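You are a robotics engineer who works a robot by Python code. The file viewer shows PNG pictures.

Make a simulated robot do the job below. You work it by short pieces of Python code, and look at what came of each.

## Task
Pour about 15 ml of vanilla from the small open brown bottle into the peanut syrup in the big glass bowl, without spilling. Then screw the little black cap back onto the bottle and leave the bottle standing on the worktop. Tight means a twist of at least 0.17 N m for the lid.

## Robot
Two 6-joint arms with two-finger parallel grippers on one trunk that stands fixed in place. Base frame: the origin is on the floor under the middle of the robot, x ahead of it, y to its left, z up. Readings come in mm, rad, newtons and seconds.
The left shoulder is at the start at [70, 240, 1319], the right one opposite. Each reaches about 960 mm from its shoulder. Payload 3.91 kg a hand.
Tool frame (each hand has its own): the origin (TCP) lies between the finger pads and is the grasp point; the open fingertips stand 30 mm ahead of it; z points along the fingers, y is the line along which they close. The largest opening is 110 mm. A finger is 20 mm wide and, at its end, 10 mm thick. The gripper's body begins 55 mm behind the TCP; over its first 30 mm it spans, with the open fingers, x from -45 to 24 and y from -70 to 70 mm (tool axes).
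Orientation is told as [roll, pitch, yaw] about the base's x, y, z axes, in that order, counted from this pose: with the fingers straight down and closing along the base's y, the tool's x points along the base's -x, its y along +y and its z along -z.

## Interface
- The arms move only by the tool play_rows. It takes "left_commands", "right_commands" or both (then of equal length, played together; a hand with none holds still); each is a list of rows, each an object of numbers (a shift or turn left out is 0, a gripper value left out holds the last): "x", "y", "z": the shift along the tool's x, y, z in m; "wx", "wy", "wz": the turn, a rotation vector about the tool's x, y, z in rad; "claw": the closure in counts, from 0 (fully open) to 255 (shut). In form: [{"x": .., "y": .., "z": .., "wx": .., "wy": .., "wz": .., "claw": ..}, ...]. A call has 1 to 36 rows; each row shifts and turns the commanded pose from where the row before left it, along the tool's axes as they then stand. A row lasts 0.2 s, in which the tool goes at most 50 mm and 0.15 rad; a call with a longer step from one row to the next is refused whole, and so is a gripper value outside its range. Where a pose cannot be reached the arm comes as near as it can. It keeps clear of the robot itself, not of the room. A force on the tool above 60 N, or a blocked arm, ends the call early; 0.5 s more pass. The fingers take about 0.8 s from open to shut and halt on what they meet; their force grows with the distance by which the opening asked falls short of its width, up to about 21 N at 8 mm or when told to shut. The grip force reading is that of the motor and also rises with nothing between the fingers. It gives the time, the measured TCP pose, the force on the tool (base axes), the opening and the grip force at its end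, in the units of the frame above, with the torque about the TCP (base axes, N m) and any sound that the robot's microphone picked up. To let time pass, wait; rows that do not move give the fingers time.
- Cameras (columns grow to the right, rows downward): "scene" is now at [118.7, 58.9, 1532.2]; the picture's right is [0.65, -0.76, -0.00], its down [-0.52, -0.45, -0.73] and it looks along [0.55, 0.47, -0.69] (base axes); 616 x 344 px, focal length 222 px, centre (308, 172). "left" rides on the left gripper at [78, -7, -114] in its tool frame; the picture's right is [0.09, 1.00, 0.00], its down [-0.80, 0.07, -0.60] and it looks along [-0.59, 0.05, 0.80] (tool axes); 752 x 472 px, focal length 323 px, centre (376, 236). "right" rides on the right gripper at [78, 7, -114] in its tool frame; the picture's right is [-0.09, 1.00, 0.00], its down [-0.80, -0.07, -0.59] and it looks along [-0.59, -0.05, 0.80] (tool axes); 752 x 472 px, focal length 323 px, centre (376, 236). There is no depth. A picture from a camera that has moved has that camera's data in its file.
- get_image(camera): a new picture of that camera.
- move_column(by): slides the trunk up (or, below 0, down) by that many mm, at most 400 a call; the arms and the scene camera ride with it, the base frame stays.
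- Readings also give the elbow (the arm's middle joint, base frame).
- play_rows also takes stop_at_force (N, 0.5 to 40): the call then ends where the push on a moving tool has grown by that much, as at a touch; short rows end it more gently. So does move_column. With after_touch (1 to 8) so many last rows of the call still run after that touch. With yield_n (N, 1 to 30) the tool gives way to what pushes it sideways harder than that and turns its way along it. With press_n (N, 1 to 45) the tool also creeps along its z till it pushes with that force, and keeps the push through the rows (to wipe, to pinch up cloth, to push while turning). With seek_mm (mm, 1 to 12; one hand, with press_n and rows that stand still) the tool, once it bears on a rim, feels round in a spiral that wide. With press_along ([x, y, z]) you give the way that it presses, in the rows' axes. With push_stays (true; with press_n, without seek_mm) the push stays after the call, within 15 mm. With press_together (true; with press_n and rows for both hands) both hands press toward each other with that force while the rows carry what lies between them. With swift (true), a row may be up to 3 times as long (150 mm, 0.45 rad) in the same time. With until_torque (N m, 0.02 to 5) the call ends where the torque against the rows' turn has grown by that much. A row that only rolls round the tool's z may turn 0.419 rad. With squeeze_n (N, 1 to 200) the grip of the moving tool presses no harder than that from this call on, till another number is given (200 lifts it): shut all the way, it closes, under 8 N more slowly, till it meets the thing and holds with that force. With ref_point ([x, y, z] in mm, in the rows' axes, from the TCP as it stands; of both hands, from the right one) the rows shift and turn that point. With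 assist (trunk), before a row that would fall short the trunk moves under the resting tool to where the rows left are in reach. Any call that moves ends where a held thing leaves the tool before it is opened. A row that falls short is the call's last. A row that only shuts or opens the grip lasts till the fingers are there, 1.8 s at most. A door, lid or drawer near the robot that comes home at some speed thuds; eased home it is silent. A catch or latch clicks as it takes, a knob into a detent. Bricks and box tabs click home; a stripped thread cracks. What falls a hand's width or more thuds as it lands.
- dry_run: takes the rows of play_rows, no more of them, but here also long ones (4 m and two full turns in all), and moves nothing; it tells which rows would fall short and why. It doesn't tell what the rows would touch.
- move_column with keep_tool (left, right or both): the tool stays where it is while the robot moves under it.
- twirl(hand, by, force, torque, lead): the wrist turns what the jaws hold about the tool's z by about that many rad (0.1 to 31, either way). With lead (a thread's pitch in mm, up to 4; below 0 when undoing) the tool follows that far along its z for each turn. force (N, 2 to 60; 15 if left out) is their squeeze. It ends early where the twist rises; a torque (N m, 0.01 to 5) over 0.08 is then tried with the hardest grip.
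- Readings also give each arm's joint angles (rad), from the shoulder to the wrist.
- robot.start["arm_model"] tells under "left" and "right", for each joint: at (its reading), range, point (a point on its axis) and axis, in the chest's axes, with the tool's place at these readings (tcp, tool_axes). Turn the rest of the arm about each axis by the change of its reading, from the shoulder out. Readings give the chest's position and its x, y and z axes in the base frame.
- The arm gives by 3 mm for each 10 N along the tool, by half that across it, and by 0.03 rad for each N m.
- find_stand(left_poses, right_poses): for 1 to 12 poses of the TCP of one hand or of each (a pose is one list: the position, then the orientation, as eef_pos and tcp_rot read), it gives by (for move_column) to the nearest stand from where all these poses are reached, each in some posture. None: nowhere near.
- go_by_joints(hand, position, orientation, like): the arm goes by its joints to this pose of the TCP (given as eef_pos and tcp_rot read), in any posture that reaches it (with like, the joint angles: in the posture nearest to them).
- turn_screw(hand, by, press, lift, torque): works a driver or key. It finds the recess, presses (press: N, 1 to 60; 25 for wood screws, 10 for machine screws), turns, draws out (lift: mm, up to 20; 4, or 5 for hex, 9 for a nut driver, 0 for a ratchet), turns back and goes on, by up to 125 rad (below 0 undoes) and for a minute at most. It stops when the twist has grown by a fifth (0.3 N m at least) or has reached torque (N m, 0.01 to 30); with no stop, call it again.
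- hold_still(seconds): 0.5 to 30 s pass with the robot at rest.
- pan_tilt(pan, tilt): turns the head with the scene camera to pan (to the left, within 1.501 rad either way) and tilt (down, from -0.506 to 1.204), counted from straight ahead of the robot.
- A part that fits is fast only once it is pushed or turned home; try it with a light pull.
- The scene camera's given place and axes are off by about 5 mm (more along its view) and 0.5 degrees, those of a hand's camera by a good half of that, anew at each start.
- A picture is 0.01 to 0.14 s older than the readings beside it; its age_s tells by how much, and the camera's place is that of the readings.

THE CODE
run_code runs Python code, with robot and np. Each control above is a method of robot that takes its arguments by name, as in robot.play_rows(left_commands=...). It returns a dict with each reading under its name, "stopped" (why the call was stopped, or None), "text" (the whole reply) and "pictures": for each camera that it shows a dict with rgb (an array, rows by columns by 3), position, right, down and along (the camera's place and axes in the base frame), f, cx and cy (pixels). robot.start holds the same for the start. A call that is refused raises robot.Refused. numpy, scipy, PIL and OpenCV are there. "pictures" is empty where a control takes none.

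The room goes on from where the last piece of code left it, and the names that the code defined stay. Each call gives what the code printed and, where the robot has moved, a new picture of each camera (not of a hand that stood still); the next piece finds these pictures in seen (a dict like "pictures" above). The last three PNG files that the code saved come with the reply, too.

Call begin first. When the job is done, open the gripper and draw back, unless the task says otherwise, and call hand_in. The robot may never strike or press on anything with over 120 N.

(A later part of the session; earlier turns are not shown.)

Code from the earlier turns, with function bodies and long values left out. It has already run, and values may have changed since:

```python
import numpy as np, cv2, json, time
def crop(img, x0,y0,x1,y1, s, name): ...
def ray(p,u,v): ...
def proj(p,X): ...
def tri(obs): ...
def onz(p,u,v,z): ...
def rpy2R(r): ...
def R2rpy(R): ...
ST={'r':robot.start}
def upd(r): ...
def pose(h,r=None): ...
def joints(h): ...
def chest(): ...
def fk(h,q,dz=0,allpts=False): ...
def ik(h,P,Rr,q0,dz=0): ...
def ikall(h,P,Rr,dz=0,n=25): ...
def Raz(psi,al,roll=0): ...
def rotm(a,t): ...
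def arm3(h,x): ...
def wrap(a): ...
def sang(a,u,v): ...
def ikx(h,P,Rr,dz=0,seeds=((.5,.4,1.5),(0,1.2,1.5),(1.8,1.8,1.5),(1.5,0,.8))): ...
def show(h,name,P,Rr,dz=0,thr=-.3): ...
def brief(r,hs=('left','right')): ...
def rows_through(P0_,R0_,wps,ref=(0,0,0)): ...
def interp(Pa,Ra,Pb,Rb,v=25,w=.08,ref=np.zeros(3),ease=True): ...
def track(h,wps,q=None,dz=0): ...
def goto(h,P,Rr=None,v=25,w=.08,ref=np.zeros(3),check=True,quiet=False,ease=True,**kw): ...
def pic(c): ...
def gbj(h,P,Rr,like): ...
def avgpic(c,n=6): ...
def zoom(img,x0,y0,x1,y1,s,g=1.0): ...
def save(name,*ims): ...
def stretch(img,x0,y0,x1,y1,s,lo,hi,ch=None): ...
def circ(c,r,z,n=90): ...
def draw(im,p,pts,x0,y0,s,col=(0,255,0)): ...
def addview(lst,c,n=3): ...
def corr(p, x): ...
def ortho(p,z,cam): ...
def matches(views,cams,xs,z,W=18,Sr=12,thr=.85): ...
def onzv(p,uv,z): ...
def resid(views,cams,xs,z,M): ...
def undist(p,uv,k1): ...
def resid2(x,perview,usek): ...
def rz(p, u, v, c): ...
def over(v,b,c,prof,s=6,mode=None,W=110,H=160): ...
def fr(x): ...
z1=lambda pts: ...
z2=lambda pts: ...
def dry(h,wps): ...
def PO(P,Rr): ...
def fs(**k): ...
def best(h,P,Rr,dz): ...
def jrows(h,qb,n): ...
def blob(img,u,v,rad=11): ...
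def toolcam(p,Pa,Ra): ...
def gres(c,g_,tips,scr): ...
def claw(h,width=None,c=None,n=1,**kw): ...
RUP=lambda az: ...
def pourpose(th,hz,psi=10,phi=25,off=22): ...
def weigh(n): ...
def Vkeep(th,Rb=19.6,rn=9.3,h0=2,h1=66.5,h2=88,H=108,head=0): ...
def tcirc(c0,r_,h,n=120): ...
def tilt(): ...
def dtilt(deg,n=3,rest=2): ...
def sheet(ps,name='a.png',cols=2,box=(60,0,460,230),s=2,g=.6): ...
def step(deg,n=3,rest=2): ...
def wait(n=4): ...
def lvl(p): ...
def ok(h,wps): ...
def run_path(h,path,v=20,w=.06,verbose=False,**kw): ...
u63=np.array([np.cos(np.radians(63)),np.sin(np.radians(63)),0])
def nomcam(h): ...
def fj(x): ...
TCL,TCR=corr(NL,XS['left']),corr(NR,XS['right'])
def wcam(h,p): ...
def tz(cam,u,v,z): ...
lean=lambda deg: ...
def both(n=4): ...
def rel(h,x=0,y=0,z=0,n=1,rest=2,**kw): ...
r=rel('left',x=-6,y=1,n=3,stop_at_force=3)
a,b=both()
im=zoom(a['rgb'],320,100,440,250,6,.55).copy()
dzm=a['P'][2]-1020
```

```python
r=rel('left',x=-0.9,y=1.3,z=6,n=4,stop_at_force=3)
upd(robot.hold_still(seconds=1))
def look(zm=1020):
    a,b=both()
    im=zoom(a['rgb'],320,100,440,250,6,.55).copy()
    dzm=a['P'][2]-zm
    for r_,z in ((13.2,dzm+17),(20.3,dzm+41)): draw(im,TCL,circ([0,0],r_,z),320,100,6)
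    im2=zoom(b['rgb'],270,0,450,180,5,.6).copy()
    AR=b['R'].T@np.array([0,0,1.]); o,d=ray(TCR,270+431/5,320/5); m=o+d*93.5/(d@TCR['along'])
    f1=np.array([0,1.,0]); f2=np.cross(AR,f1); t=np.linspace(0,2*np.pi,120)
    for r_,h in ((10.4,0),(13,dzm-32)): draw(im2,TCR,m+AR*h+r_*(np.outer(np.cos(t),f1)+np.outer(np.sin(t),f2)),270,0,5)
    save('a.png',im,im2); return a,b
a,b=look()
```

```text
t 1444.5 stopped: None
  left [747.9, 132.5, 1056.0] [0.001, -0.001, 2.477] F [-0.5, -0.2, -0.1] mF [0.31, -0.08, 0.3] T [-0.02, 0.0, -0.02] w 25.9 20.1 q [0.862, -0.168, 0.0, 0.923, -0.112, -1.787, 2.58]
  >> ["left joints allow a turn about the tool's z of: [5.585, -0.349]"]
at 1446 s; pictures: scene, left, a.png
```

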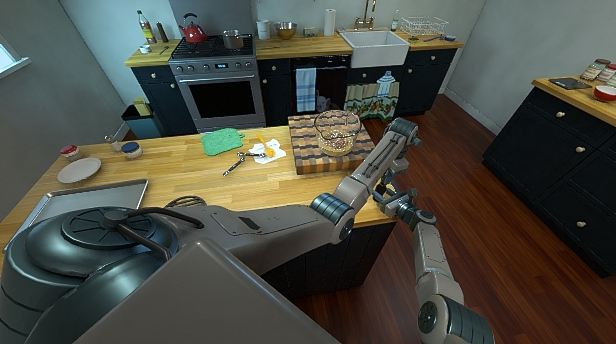

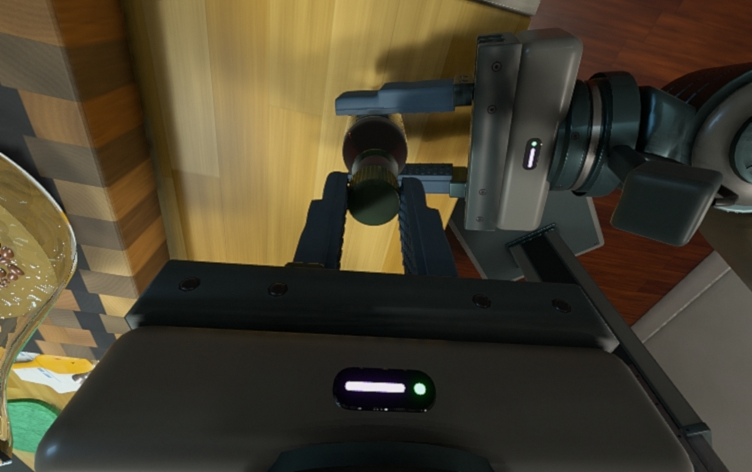

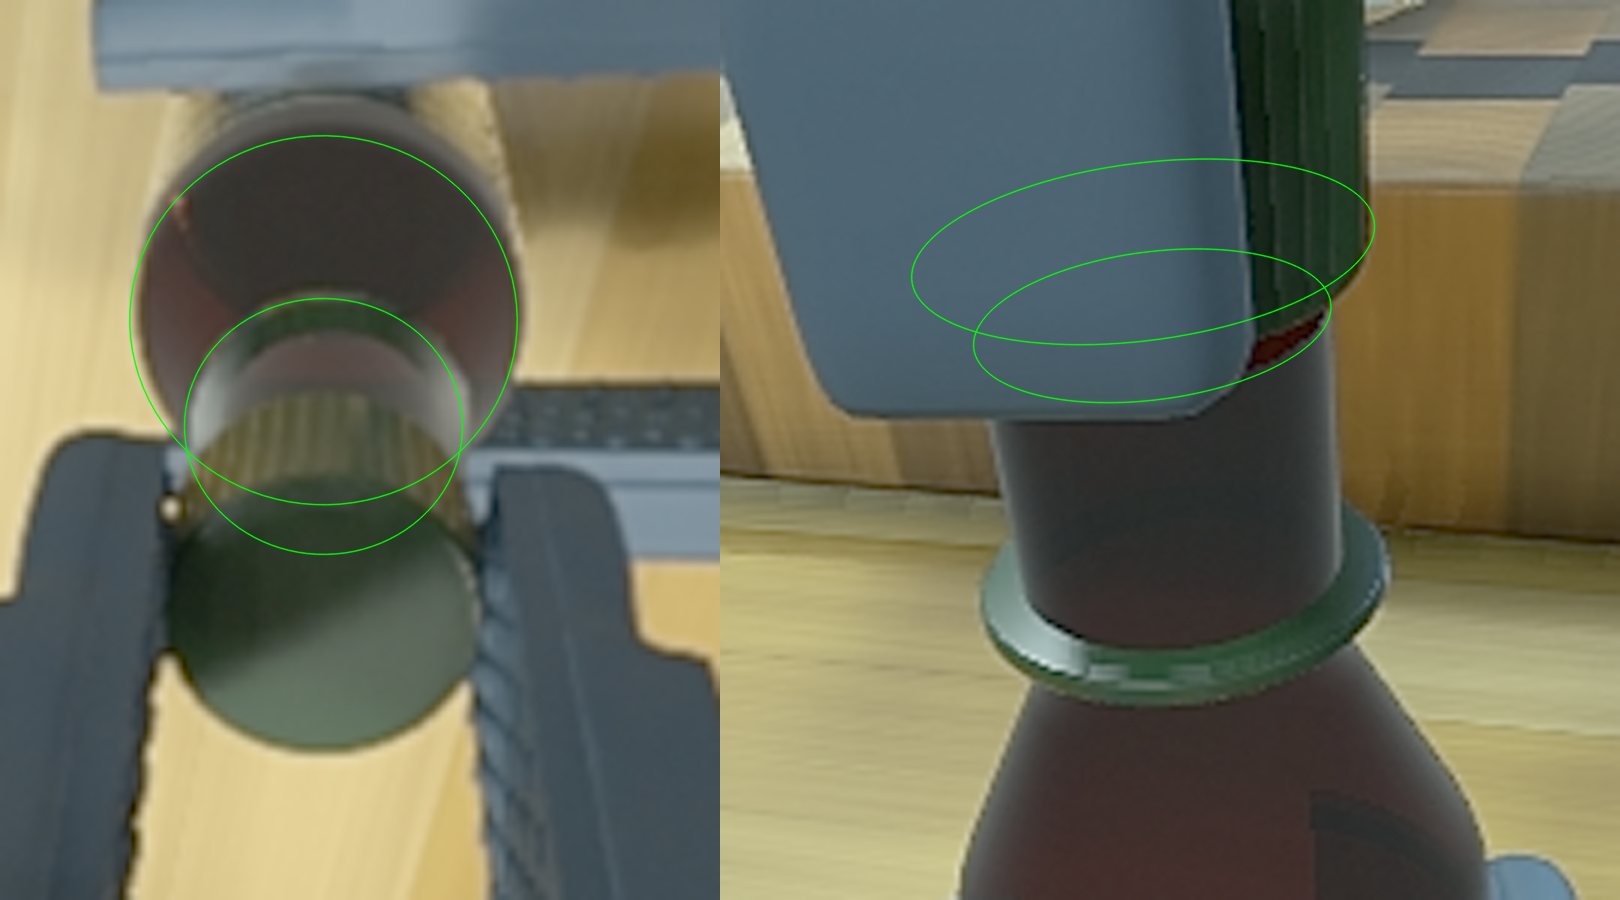

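```python
r=rel('left',y=0.5,x=0.1,n=1,rest=1)
r=rel('left',z=15,n=30,rest=0,stop_at_force=3)
r=upd(robot.hold_still(seconds=2)); brief(r)
a,b=look(1021)
```

```text
t 1446.0 stopped: None
  left [747.4, 132.1, 1056.9] [0.001, -0.001, 2.477] F [0.9, 0.2, -0.7] mF None T [0.0, 0.0, 0.0] w 25.9 20.2 q [0.86, -0.168, 0.0, 0.925, -0.113, -1.787, 2.58]
  >> ["left joints allow a turn about the tool's z of: [5.585, -0.349]"]
t 1451.4 stopped: stopped in row 24 (left hand): the force on the tool changed by as much as was asked; the commanded pose now lies on the row's line, as far along as the tool got
  left [748.0, 133.7, 1045.1] [-0.003, 0.004, 2.475] F [1.1, -0.9, -1.4] mF None T [-0.04, -0.13, 0.02] w 25.9 19.8 q [0.853, -0.166, 0.0, 0.908, -0.112, -1.759, 2.58]
  >> ["left joints allow a turn about the tool's z of: [5.585, -0.349]", "stopped in row 24 (left hand): the force on the tool changed by as much as was asked; the commanded pose now lies on the row's line, as far along as the tool got"]
t 1453.4 stopped: None
  left [748.1, 133.8, 1045.1] [-0.003, 0.004, 2.475] F [1.1, -0.6, -1.0] mF [0.75, -1.55, -1.73] T [-0.04, -0.13, 0.02] w 25.9 20.1 q [0.853, -0.166, 0.0, 0.908, -0.112, -1.759, 2.58]
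  right [745.3, 125.3, 959.8] [0.001, 1.338, -2.044] F [-1.3, 1.7, 2.3] mF [-1.28, 1.44, 2.14] T [-0.07, 0.08, -0.03] w 40.0 20.4 q [0.693, -0.276, 0.0, 0.503, 1.351, -0.812, 1.307]
at 1453 s; pictures: scene, left, a.png
```

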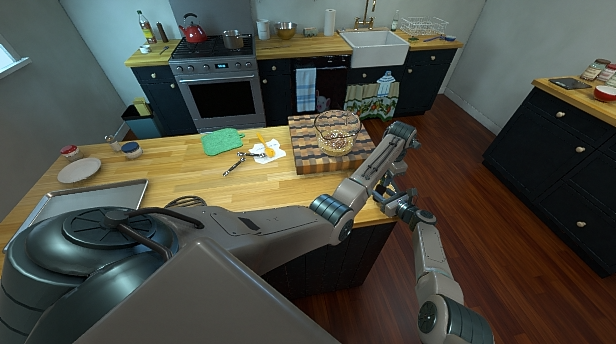

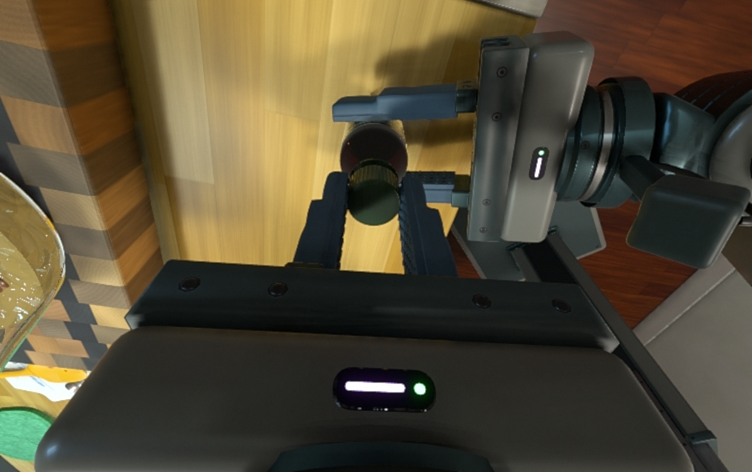

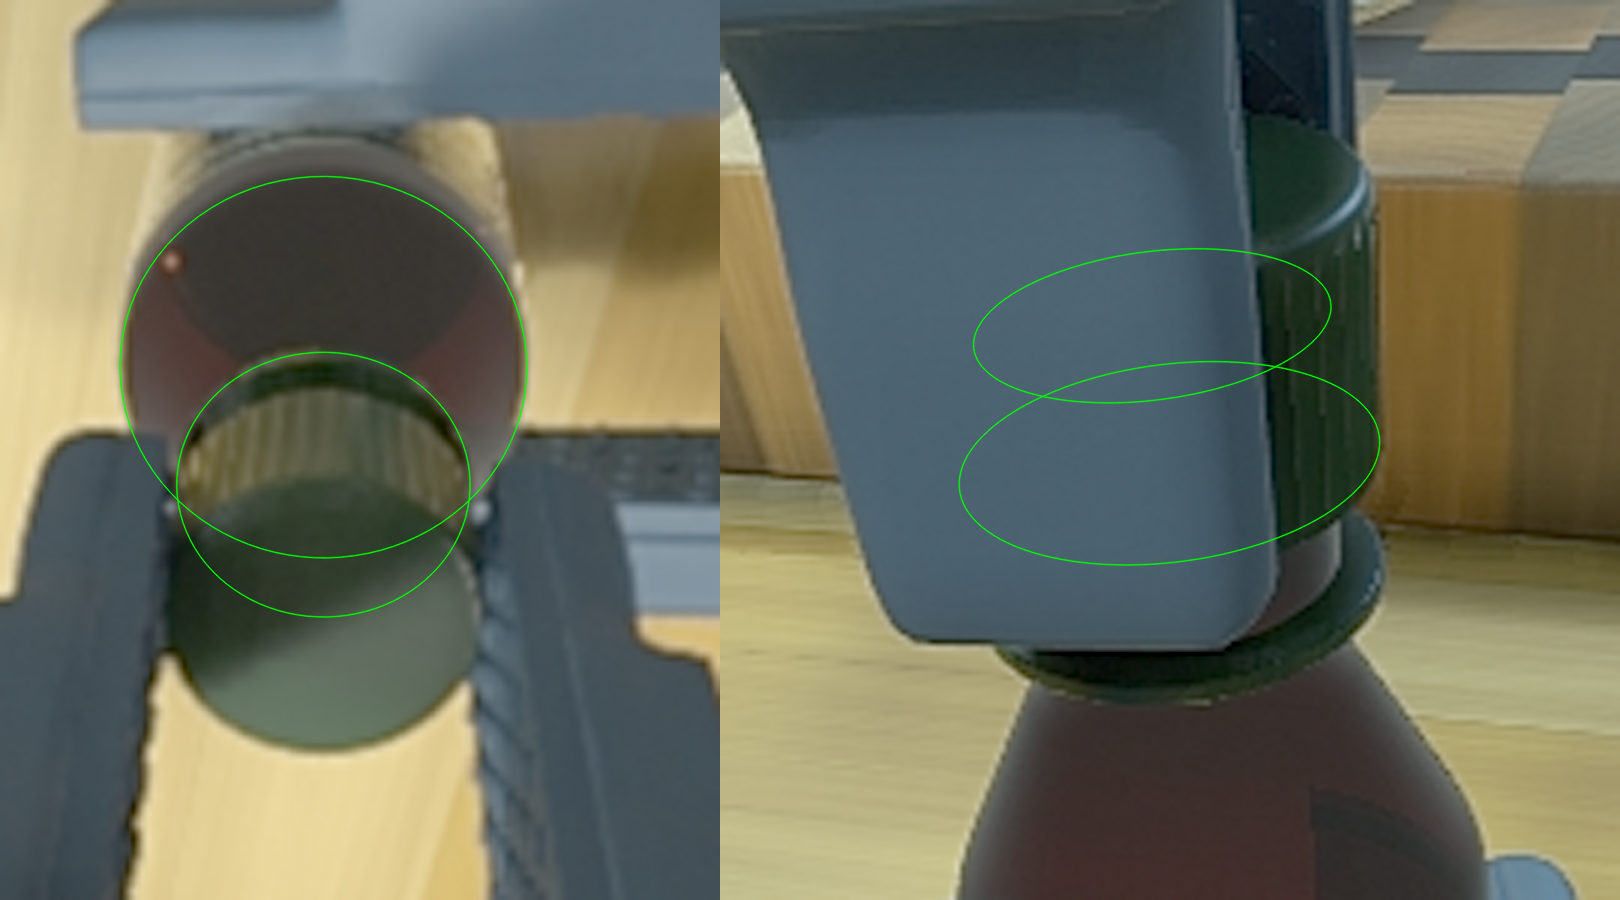

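```python
TURN=0
def yawL(): return ST['r']['left_joint angles'][6]
Q7_0=yawL()
def twist(n,dw,ut,press=3):
    kw=dict(until_torque=ut)
    if press: kw['press_n']=press
    r=upd(robot.play_rows(left_commands=[dict(wz=dw) for i in range(n)],**kw))
    print('turned',round(Q7_0-yawL(),3),'z',r['left_eef_pos'],'FL',r['left_ft_force'],'TL',r['left_ft_torque'],'FR',r['right_ft_force'],'TR',r['right_ft_torque'],r['left_grip_width'],r['stopped'])
    ex=[l for l in r['text'].split('\n') if not l.startswith(('clock','left_','right_','trunk','chest','head','left joints','stopped'))]
    if ex: print('   ',ex)
    return r
for i in range(2):
    r=twist(8,.1,.12)
    if r['stopped']: break
a,b=look(1021)
```

```text
turned 0.795 z [748.2, 133.8, 1044.6] FL [1.8, -0.9, 2.6] TL [-0.05, -0.1, 0.02] FR [0.7, 1.6, -0.3] TR [0.01, 0.01, -0.04] 25.9 None
turned 1.597 z [749.0, 133.1, 1044.0] FL [1.5, -0.3, 3.5] TL [-0.07, -0.18, 0.02] FR [0.1, 0.5, 0.5] TR [0.03, 0.1, -0.03] 25.9 None
at 1458 s; pictures: scene, left, a.png
```

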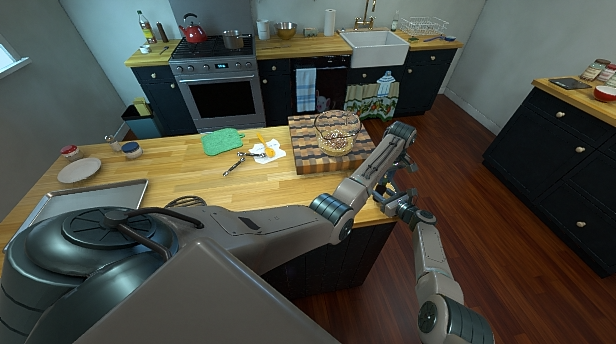

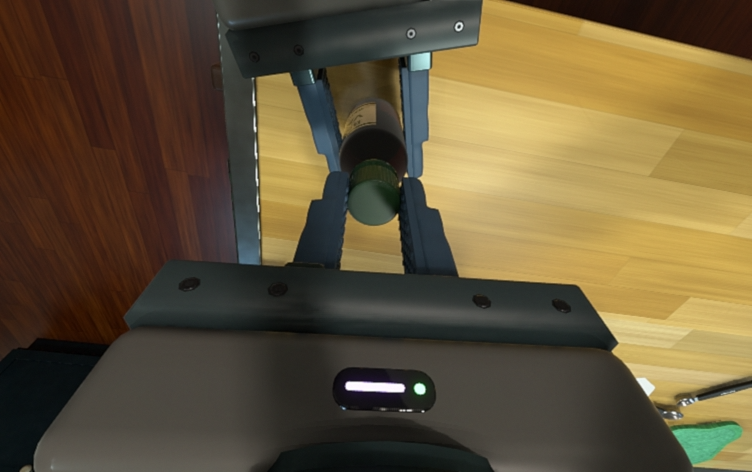

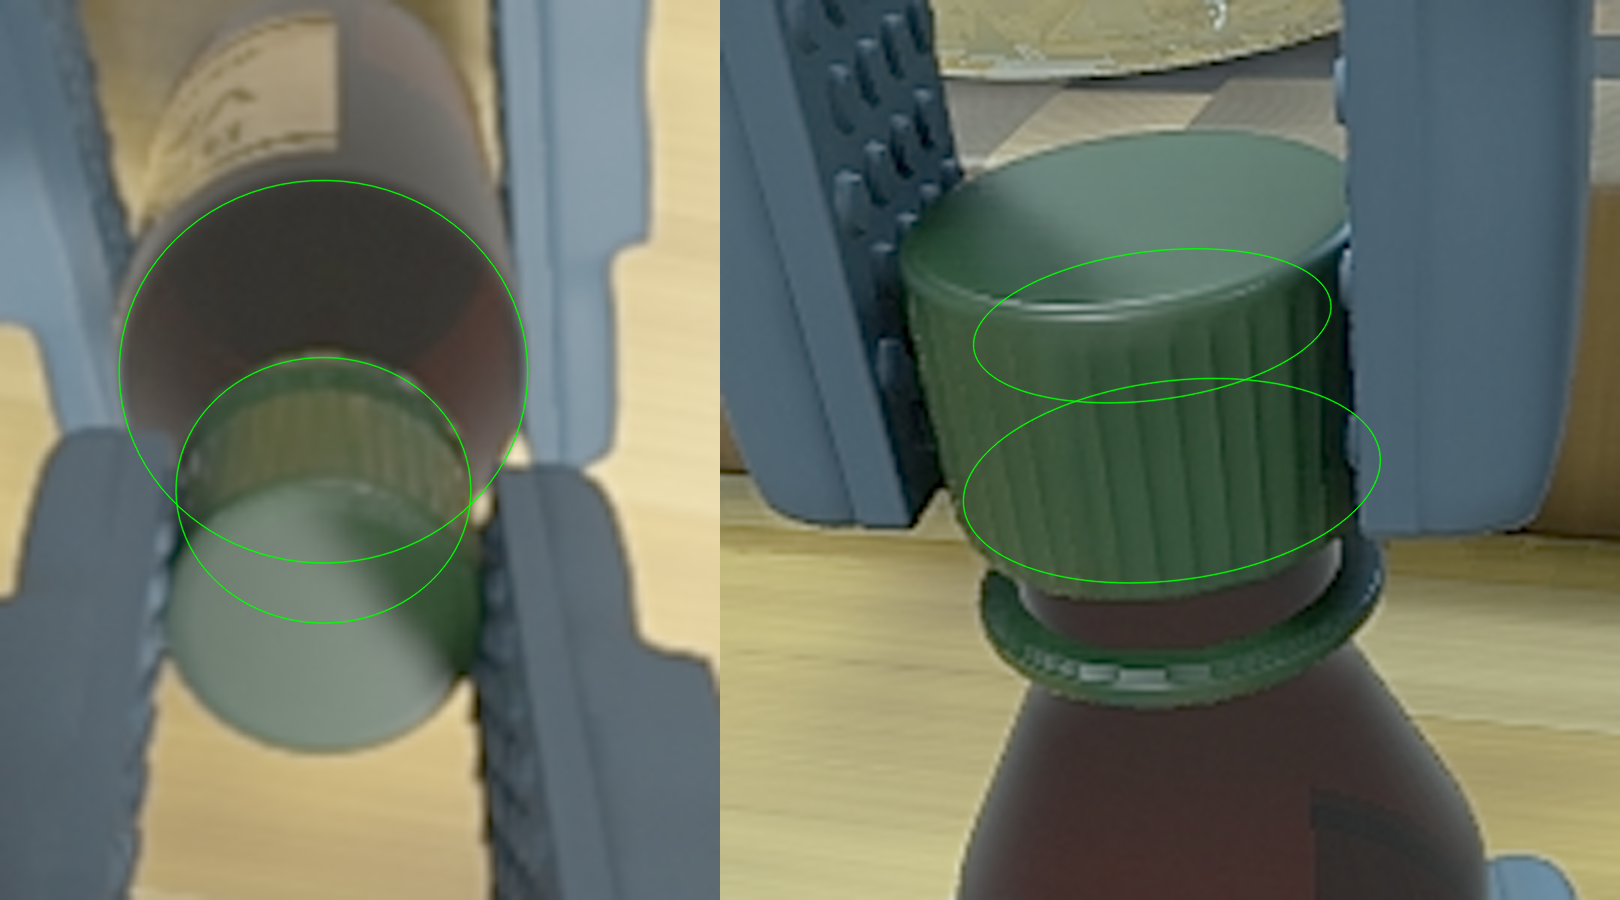

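```python
for i in range(4):
    r=twist(8,.1,.10)
    if r['stopped']: break
a,b=look(1021)
```

```text
turned 2.397 z [748.5, 132.9, 1043.5] FL [3.3, -2.4, 1.4] TL [-0.09, -0.17, 0.03] FR [-2.5, 1.7, 1.0] TR [-0.07, -0.08, -0.01] 25.9 None
turned 3.194 z [748.2, 132.1, 1042.8] FL [2.5, -3.2, 1.4] TL [-0.21, -0.17, 0.02] FR [-2.3, 2.7, 0.8] TR [-0.05, -0.01, 0.02] 25.9 None
turned 3.995 z [747.9, 131.7, 1042.3] FL [1.8, -2.1, 2.0] TL [-0.12, -0.16, 0.02] FR [-2.0, 2.0, 0.2] TR [-0.08, 0.02, 0.01] 25.9 None
turned 4.414 z [748.3, 131.1, 1042.3] FL [-0.7, -0.1, 2.3] TL [0.02, -0.01, -0.19] FR [-0.4, 1.5, 0.7] TR [0.05, 0.08, 0.22] 25.9 stopped in row 6 (left hand): the torque grew by the amount asked; the commanded pose is now the measured one
at 1466 s; pictures: scene, left, a.png
```

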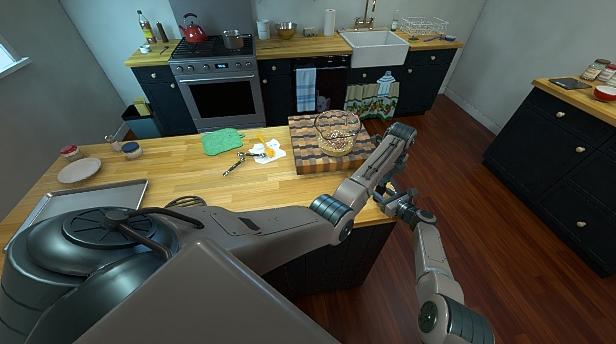

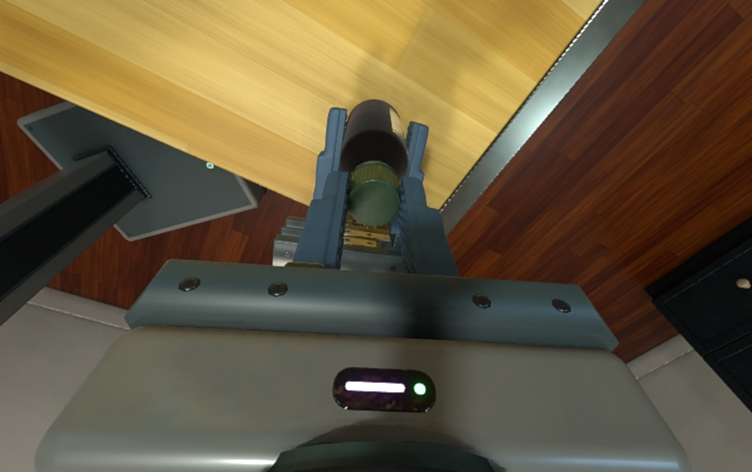

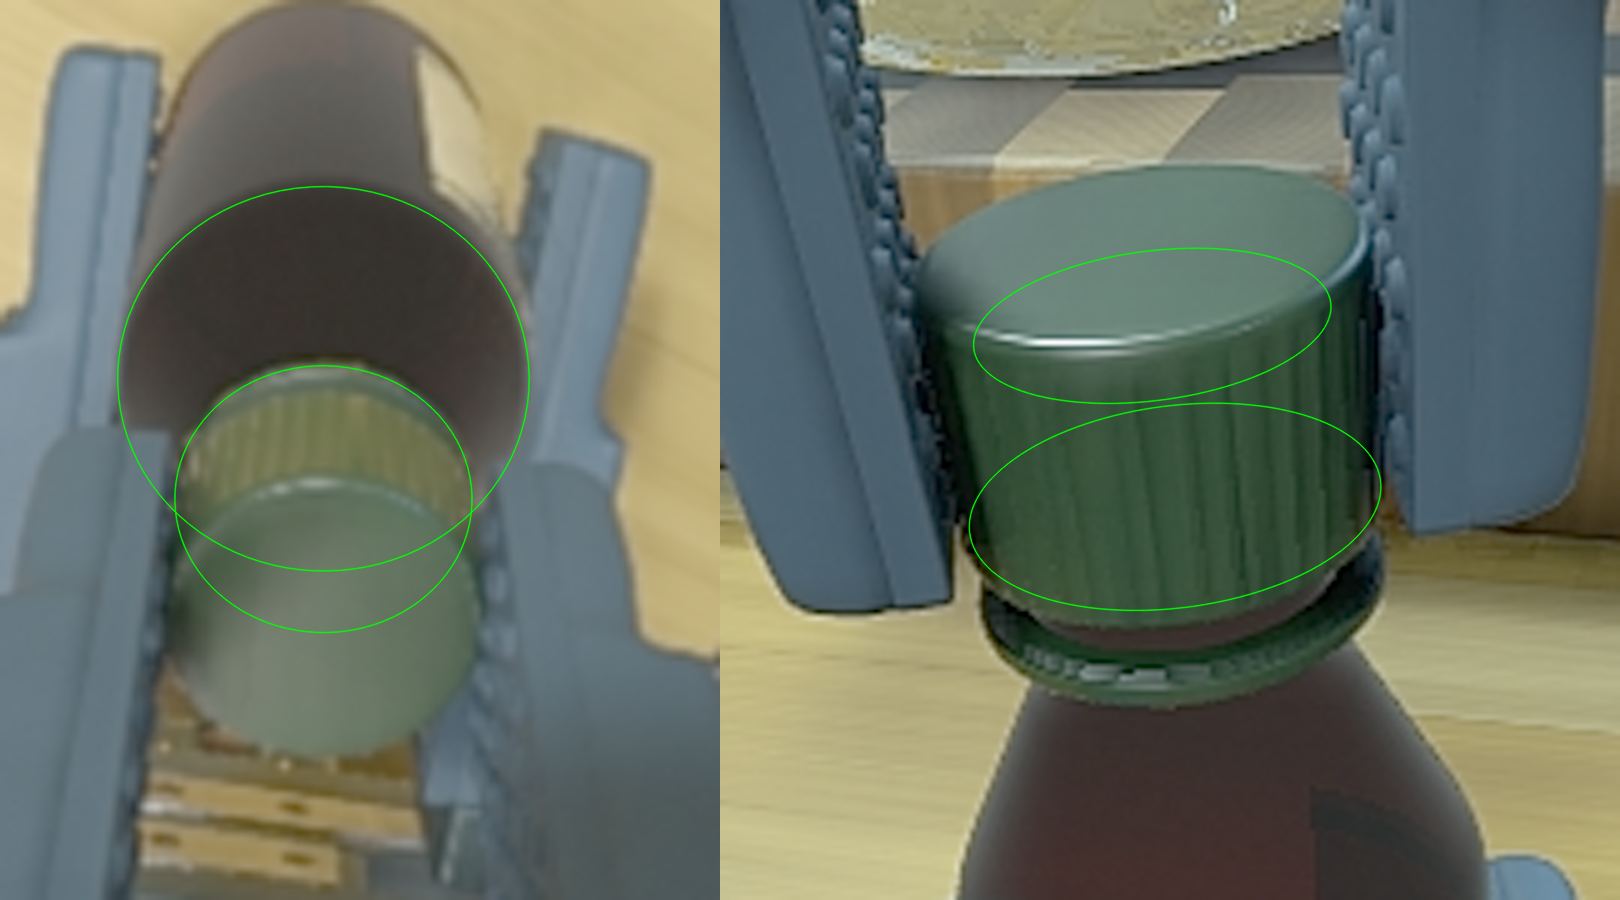

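```python
print(r['text'])
def torq(n=12):
    TL=[];TR=[];FL=[]
    for i in range(n):
        r=upd(robot.hold_still(seconds=.5)); TL.append(r['left_ft_torque']);TR.append(r['right_ft_torque']);FL.append(r['left_mean force'])
        ex=[l for l in r['text'].split('\n') if not l.startswith(('clock','left_','right_','trunk','chest','head','left joints','stopped'))]
        if ex: print(ex)
    print('turned',round(Q7_0-yawL(),3),'yaw',r['left_tcp_rot'][2],'TL',np.mean(TL,0),'TR',np.mean(TR,0),'FL',np.mean(FL,0),'first/last',TL[0][2],TL[-1][2])
    return np.mean(TL,0)[2]
torq()
```

```text
clock: 1466.3
left_eef_pos: [748.3, 131.1, 1042.3]
left_tcp_rot: [0.0, 0.0, -1.94]
left_ft_force: [-0.7, -0.1, 2.3]
left_ft_torque: [0.02, -0.01, -0.19]
left_grip_width: 25.9
left_gripper_force: 19.6
left_joint angles: [0.853, -0.168, 0.0, 0.899, -0.113, -1.752, -1.834]
left_elbow: [389.2, 170.3, 1187.8]
right_eef_pos: [745.0, 125.4, 959.7]
right_tcp_rot: [-0.004, 1.335, -2.045]
right_ft_force: [-0.4, 1.5, 0.7]
right_ft_torque: [0.05, 0.08, 0.22]
right_grip_width: 40.0
right_gripper_force: 20.6
right_joint angles: [0.695, -0.276, 0.0, 0.501, 1.351, -0.815, 1.307]
right_elbow: [336.1, -128.5, 1146.6]
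left joints allow a turn about the tool's z of: [1.047, -4.712]
trunk travel left (down, up): [-934.0, 6.0]
chest position: [4.7, 0.9, 1436.7]
chest axes: [[1.0, 0.0001, -0.0037], [-0.0001, 1.0, -0.0005], [0.0037, 0.0005, 1.0]]
head pan, tilt: [0.602, 0.798]
stopped in row 6 (left hand): the torque grew by the amount asked; the commanded pose is now the measured one
turned 4.407 yaw -1.935 TL [ 0.018  0.034 -0.159] TR [0.033 0.062 0.155] FL [-0.815 -0.083  1.417] first/last -0.14 -0.13
at 1472 s; pictures: scene
```

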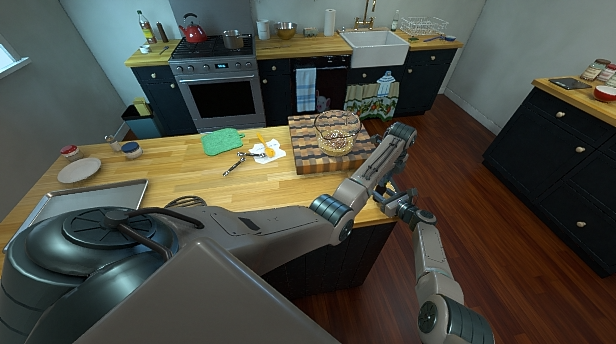

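```python
def nudge(dw,n=4):
    r=upd(robot.play_rows(left_commands=[dict(wz=dw/2),dict(wz=dw/2),{}]))
    ex=[l for l in r['text'].split('\n') if not l.startswith(('clock','left_','right_','trunk','chest','head','left joints'))]
    if ex: print(ex)
    TL=[];TR=[]
    for i in range(n):
        r=upd(robot.hold_still(seconds=.5)); TL.append(r['left_ft_torque'][2]);TR.append(r['right_ft_torque'][2])
    print('yaw',r['left_tcp_rot'][2],'TLz',round(np.mean(TL),3),'TRz',round(np.mean(TR),3),'F',r['left_mean force'],'z',r['left_eef_pos'][2],'ryaw',r['right_tcp_rot'])
    return np.mean(TL)
for i in range(10):
    t_=nudge(.015)
    if t_>.19: break
```

```text
yaw -1.942 TLz 0.025 TRz -0.002 F [1.2, -1.64, 1.31] z 1042.3 ryaw [0.009, 1.336, -2.037]
yaw -1.955 TLz 0.155 TRz -0.143 F [3.5, -1.41, 0.88] z 1042.8 ryaw [0.02, 1.338, -2.03]
yaw -1.967 TLz 0.188 TRz -0.148 F [2.74, -1.73, -0.31] z 1042.8 ryaw [0.025, 1.336, -2.027]
yaw -1.983 TLz 0.185 TRz -0.15 F [2.77, -3.06, 0.89] z 1042.8 ryaw [0.027, 1.333, -2.024]
yaw -1.992 TLz 0.198 TRz -0.155 F [4.09, -1.62, -0.39] z 1042.8 ryaw [0.024, 1.338, -2.026]
at 1486 s; pictures: scene, left
```

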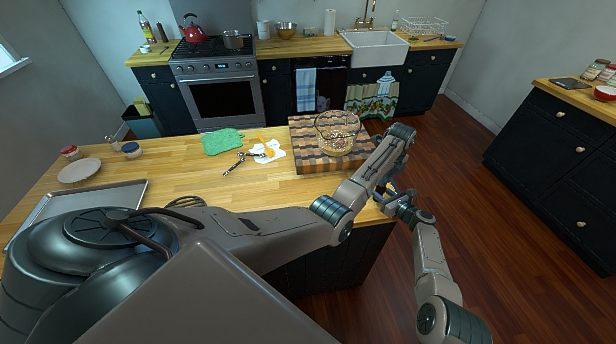

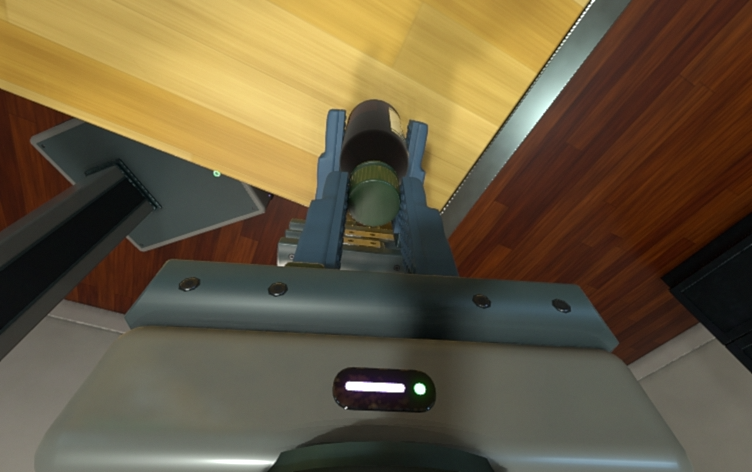

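```python
a0,b0=both(6)
for i in range(8):
    t_=nudge(.03,5)
    if t_>.25: break
a1,b1=both(6)
save('a.png',zoom(a0['rgb'],335,150,415,235,8,.55),zoom(a1['rgb'],335,150,415,235,8,.55))
save('b.png',zoom(b0['rgb'],290,10,440,290,4,.6),zoom(b1['rgb'],290,10,440,290,4,.6))
```

```text
yaw -2.027 TLz 0.21 TRz -0.2 F [3.67, -1.41, 1.22] z 1042.7 ryaw [0.022, 1.337, -2.029]
yaw -2.056 TLz 0.252 TRz -0.226 F [3.02, -1.41, 0.91] z 1042.7 ryaw [0.022, 1.336, -2.03]
at 1493 s; pictures: scene, left, a.png, b.png
```

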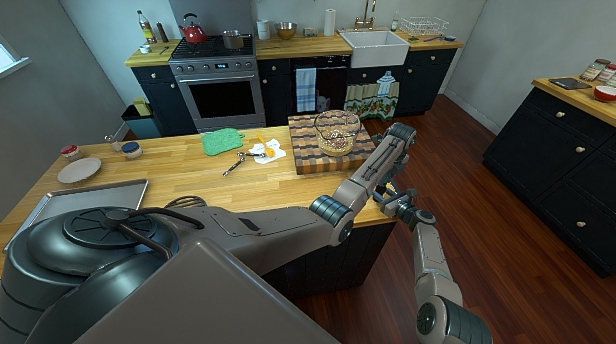

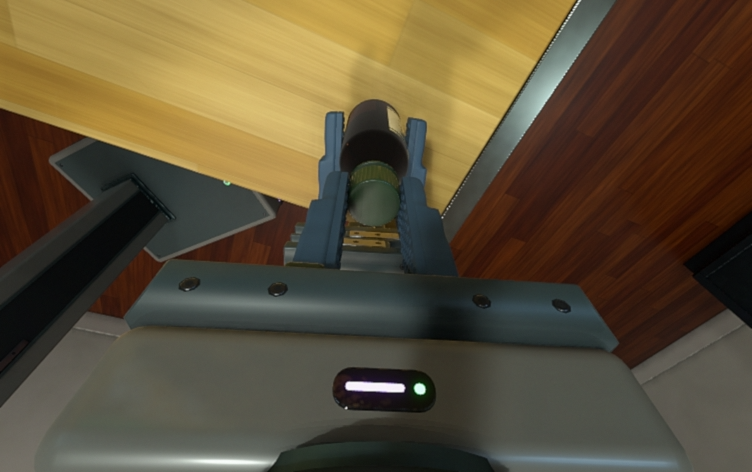

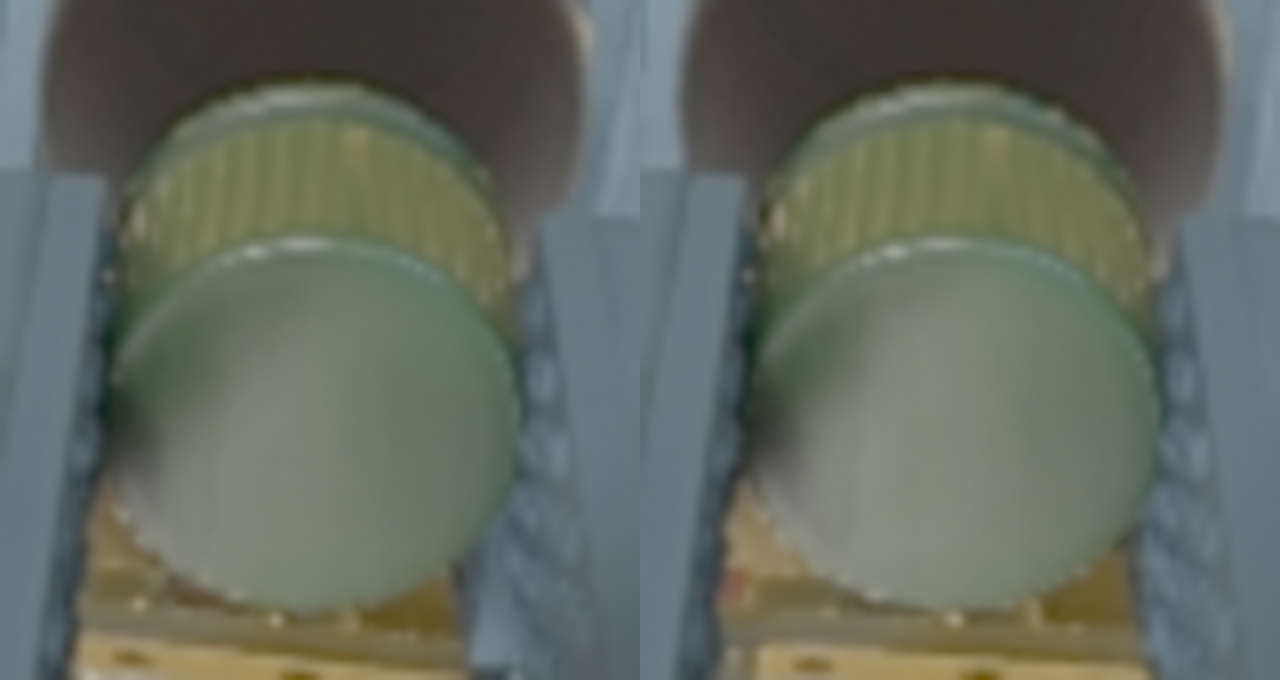

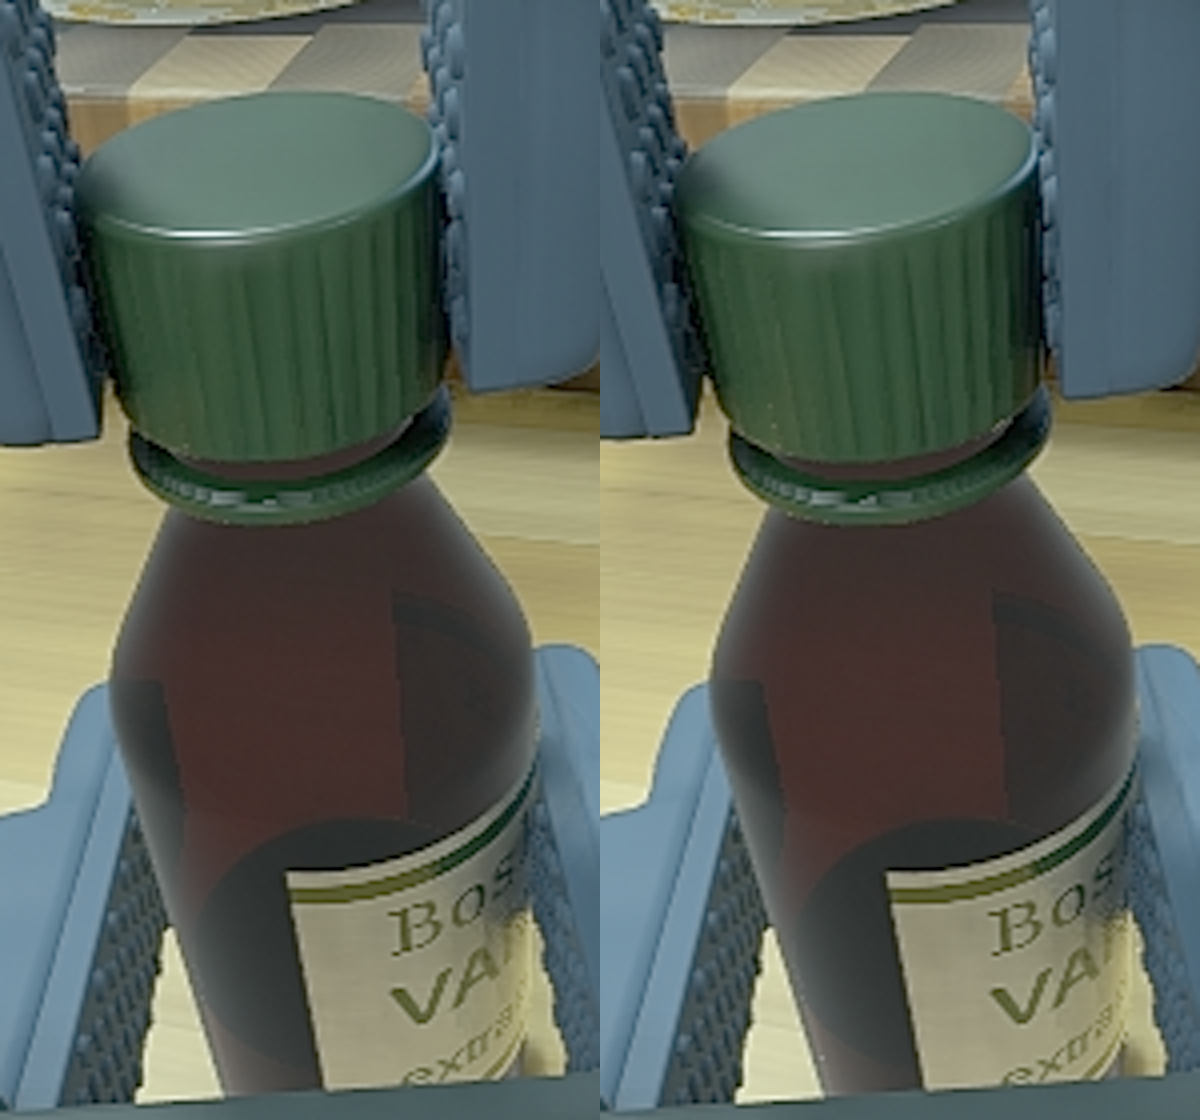

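```python
torq(10)
r=claw('right',50,n=2)
r=claw('right',c=0,n=1)
Pr,Rr_=pose('right')
r=run_path('right',[(Pr-u63*50+[0,0,6],Rr_),(Pr-u63*110+[0,0,35],Rr_),(np.array([670,-90,1060.]),Raz(65,15))],v=12)
torq(3)
```

```text
turned 4.531 yaw -2.056 TL [-0.027 -0.103  0.223] TR [-0.021 -0.133 -0.201] FL [ 3.27  -1.239  1.045] first/last 0.22 0.24
t 1500.3 stopped: None
  right [744.8, 126.5, 958.4] [0.019, 1.337, -2.024] F [0.0, 0.0, 0.5] mF [-0.94, 0.09, 0.35] T [-0.02, 0.01, -0.01] w 50.4 0.0 q [0.689, -0.278, 0.0, 0.508, 1.349, -0.81, 1.306]
  >> ["right joints allow a turn about the tool's z of: [1.571, -4.189]"]
t 1501.6 stopped: None
  right [744.8, 126.4, 958.1] [0.014, 1.336, -2.031] F [-0.5, 0.1, 0.4] mF [0.13, 0.06, -0.03] T [0.01, 0.02, 0.02] w 109.8 0.0 q [0.691, -0.278, 0.0, 0.508, 1.347, -0.81, 1.307]
  >> ["right joints allow a turn about the tool's z of: [1.571, -4.189]"]
margin 0.13 jump 0.07 23
every row is in reach
t 1507.5 stopped: None
  right [668.9, -89.5, 1061.1] [-0.016, 1.31, -2.024] F [0.2, 0.6, 0.5] mF None T [0.03, 0.0, 0.01] w 109.8 0.1 q [0.354, 0.033, 0.0, 1.417, 1.241, -1.216, 1.895]
  >> ["right joints allow a turn about the tool's z of: [1.047, -4.887]"]
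turned 4.538 yaw -2.063 TL [ 0.027 -0.017 -0.003] TR [ 0.007  0.01  -0.007] FL [0.463 0.423 1.23 ] first/last 0.01 0.0
at 1509 s; pictures: scene, right
```

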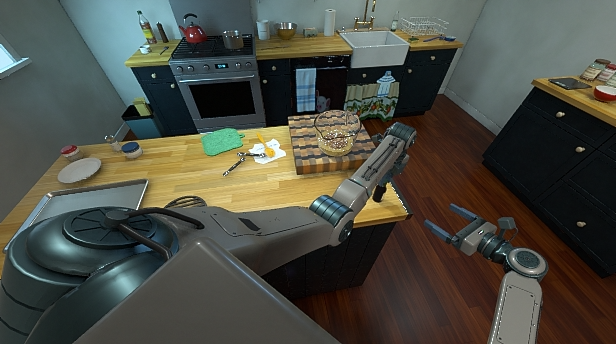

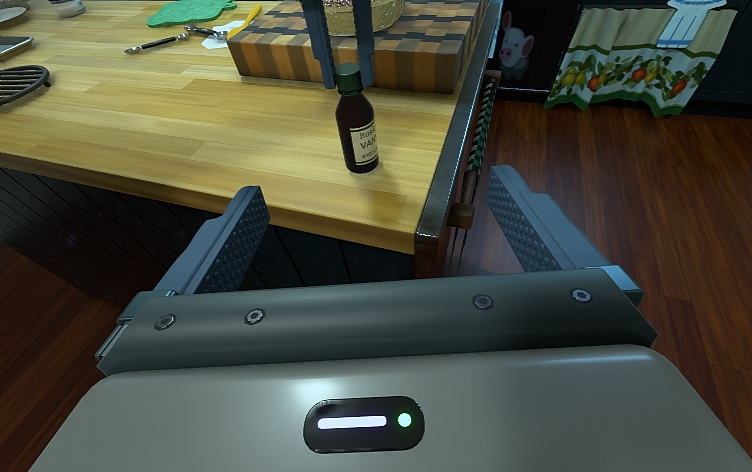

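```python
Pa,Ra=pose('left'); ZCAP=Pa[2]
azn=np.degrees(np.arctan2(Ra[1,0],Ra[0,0])); print(azn)
r=goto('left',Pa+[0,0,25],Ra,v=5)
r=upd(robot.hold_still(seconds=3)); print(r['left_mean force'])
a,b=both(2); save('a.png',zoom(b['rgb'],290,10,430,200,4,.7))
```

```text
61.79880686451116
t 1512.0 stopped: None
  left [747.1, 133.0, 1066.6] [0.003, 0.002, -2.063] F [0.7, 0.2, -0.6] mF None T [0.0, 0.01, -0.04] w 25.9 19.9 q [0.864, -0.169, 0.0, 0.953, -0.113, -1.813, -1.962]
  >> ["left joints allow a turn about the tool's z of: [1.047, -4.887]"]
[-0.09, -0.03, -1.14]
at 1515 s; pictures: scene, left, a.png
```

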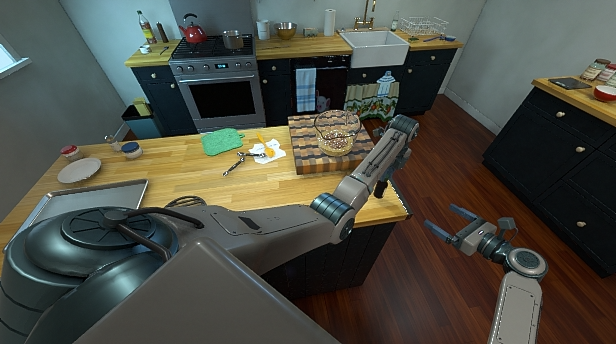

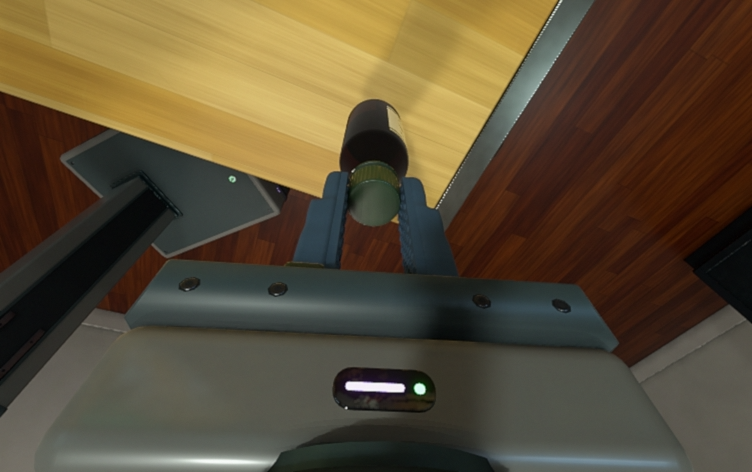

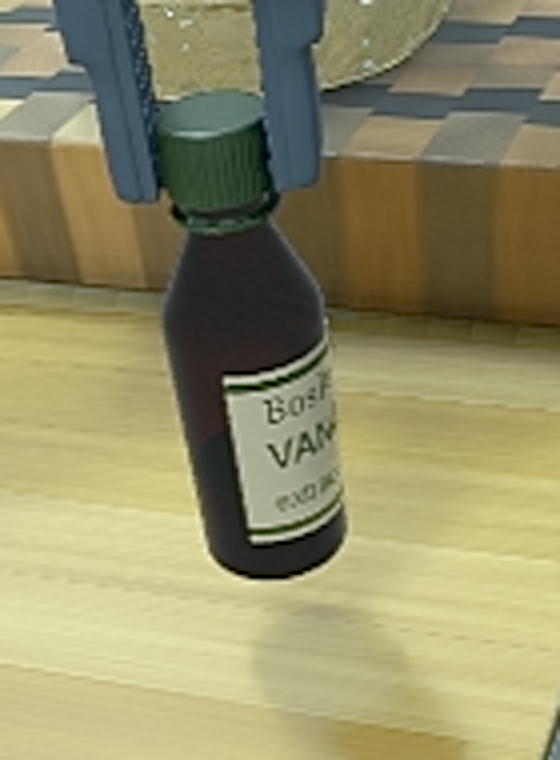

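```python
path=[(np.array([670,220,1066.]),lean(6)@Raz(70,90)),(np.array([570,340,1064.]),lean(13)@Raz(82,90)),(np.array([490,470,1064.]),lean(9)@Raz(96,90)),(np.array([442,572,1064.]),Raz(106,90))]
r=run_path('left',path,v=17,w=.05)
```

```text
margin 0.06 jump 0.08 33
every row is in reach
t 1522.8 stopped: None
  left [440.4, 572.8, 1062.9] [0.002, 0.0, -1.292] F [0.7, 1.4, -1.5] mF None T [0.0, -0.01, 0.0] w 25.9 20.3 q [-0.061, 1.122, 0.0, 1.747, 1.115, -1.581, -1.134]
  >> ["left joints allow a turn about the tool's z of: [1.745, -4.014]"]
at 1523 s; pictures: scene, left
```

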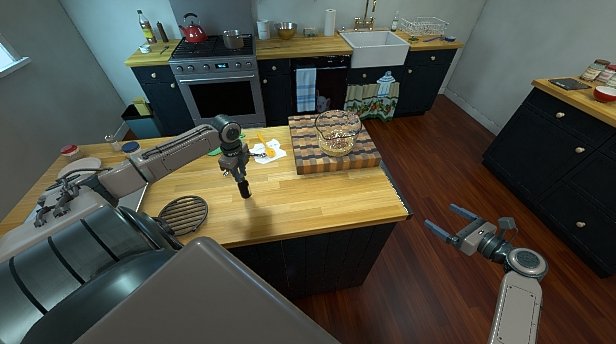

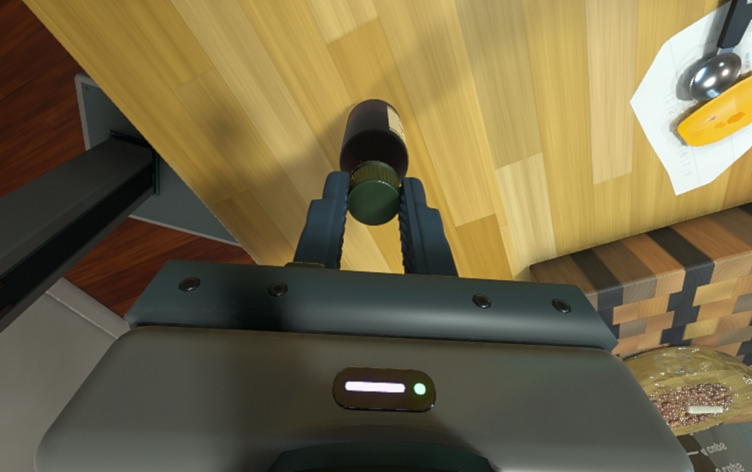

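```python
r=goto('left',[442,572,1048],Raz(106,90),v=4,quiet=True,stop_at_force=3)
r=rel('left',z=17,n=28,rest=0,stop_at_force=2.5)
r=upd(robot.hold_still(seconds=2)); brief(r,('left',))
```

```text
t 1528.0 stopped: stopped in row 15 (left hand): the force on the tool changed by as much as was asked; the commanded pose now lies on the row's line, as far along as the tool got
  left [443.4, 570.8, 1041.7] [0.003, 0.0, -1.292] F [0.5, 0.2, 0.4] mF None T [0.02, -0.11, 0.02] w 25.9 19.7 q [-0.045, 1.054, 0.0, 1.716, 1.049, -1.592, -1.168]
  >> ["left joints allow a turn about the tool's z of: [1.745, -4.189]", "stopped in row 15 (left hand): the force on the tool changed by as much as was asked; the commanded pose now lies on the row's line, as far along as the tool got"]
t 1530.0 stopped: None
  left [443.2, 570.7, 1041.7] [0.002, 0.0, -1.292] F [0.1, 0.1, -0.6] mF [0.21, 0.0, -0.54] T [0.04, 0.0, 0.01] w 25.9 20.1 q [-0.045, 1.052, 0.0, 1.716, 1.049, -1.593, -1.168]
at 1530 s; pictures: scene, left
```

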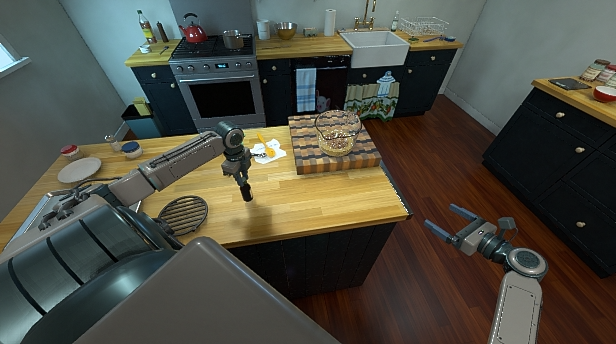

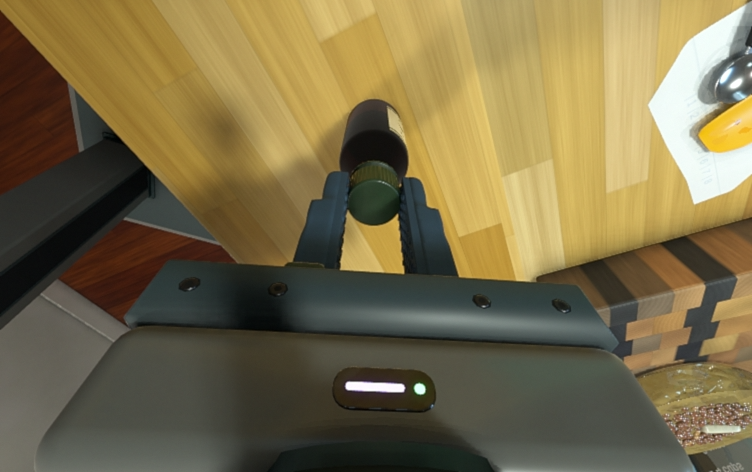

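```python
r=rel('left',z=0.5,n=1,rest=6)
r=claw('left',36,n=3)
r=claw('left',80,n=2)
Pa,Ra=pose('left')
r=run_path('left',[(Pa+[0,0,40],Ra),(Pa+[25,-25,75],Raz(85,70))],v=8,w=.05)
```

```text
t 1531.5 stopped: None
  left [443.2, 570.7, 1041.7] [0.002, 0.0, -1.292] F [-0.2, -0.3, -0.6] mF [0.19, 0.21, -0.5] T [-0.03, 0.03, -0.01] w 25.9 19.8 q [-0.045, 1.052, 0.0, 1.716, 1.049, -1.593, -1.168]
  >> ["left joints allow a turn about the tool's z of: [1.745, -4.189]"]
t 1532.9 stopped: None
  left [443.1, 570.8, 1041.4] [0.002, -0.002, -1.292] F [0.4, 0.5, -0.5] mF [-0.05, 0.05, 0.09] T [-0.01, 0.0, -0.02] w 35.6 0.0 q [-0.044, 1.052, 0.0, 1.714, 1.051, -1.593, -1.169]
  >> ["left joints allow a turn about the tool's z of: [1.745, -4.189]"]
t 1534.3 stopped: None
  left [444.8, 570.6, 1041.2] [-0.001, -0.001, -1.293] F [-0.3, 0.0, 0.3] mF [-0.12, -0.1, 0.08] T [0.0, -0.03, 0.0] w 79.7 0.0 q [-0.042, 1.051, 0.0, 1.709, 1.051, -1.597, -1.173]
  >> ["left joints allow a turn about the tool's z of: [1.745, -4.189]"]
margin 0.04 jump 0.05 16
every row is in reach
t 1538.3 stopped: None
  left [468.3, 546.7, 1116.3] [0.002, 0.352, -1.658] F [-0.1, 0.2, -0.5] mF None T [0.0, 0.0, 0.02] w 79.7 0.1 q [0.141, 0.888, 0.0, 1.913, 0.581, -1.962, -1.515]
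  >> ["left joints allow a turn about the tool's z of: [1.396, -4.538]"]
at 1538 s; pictures: scene, left
```

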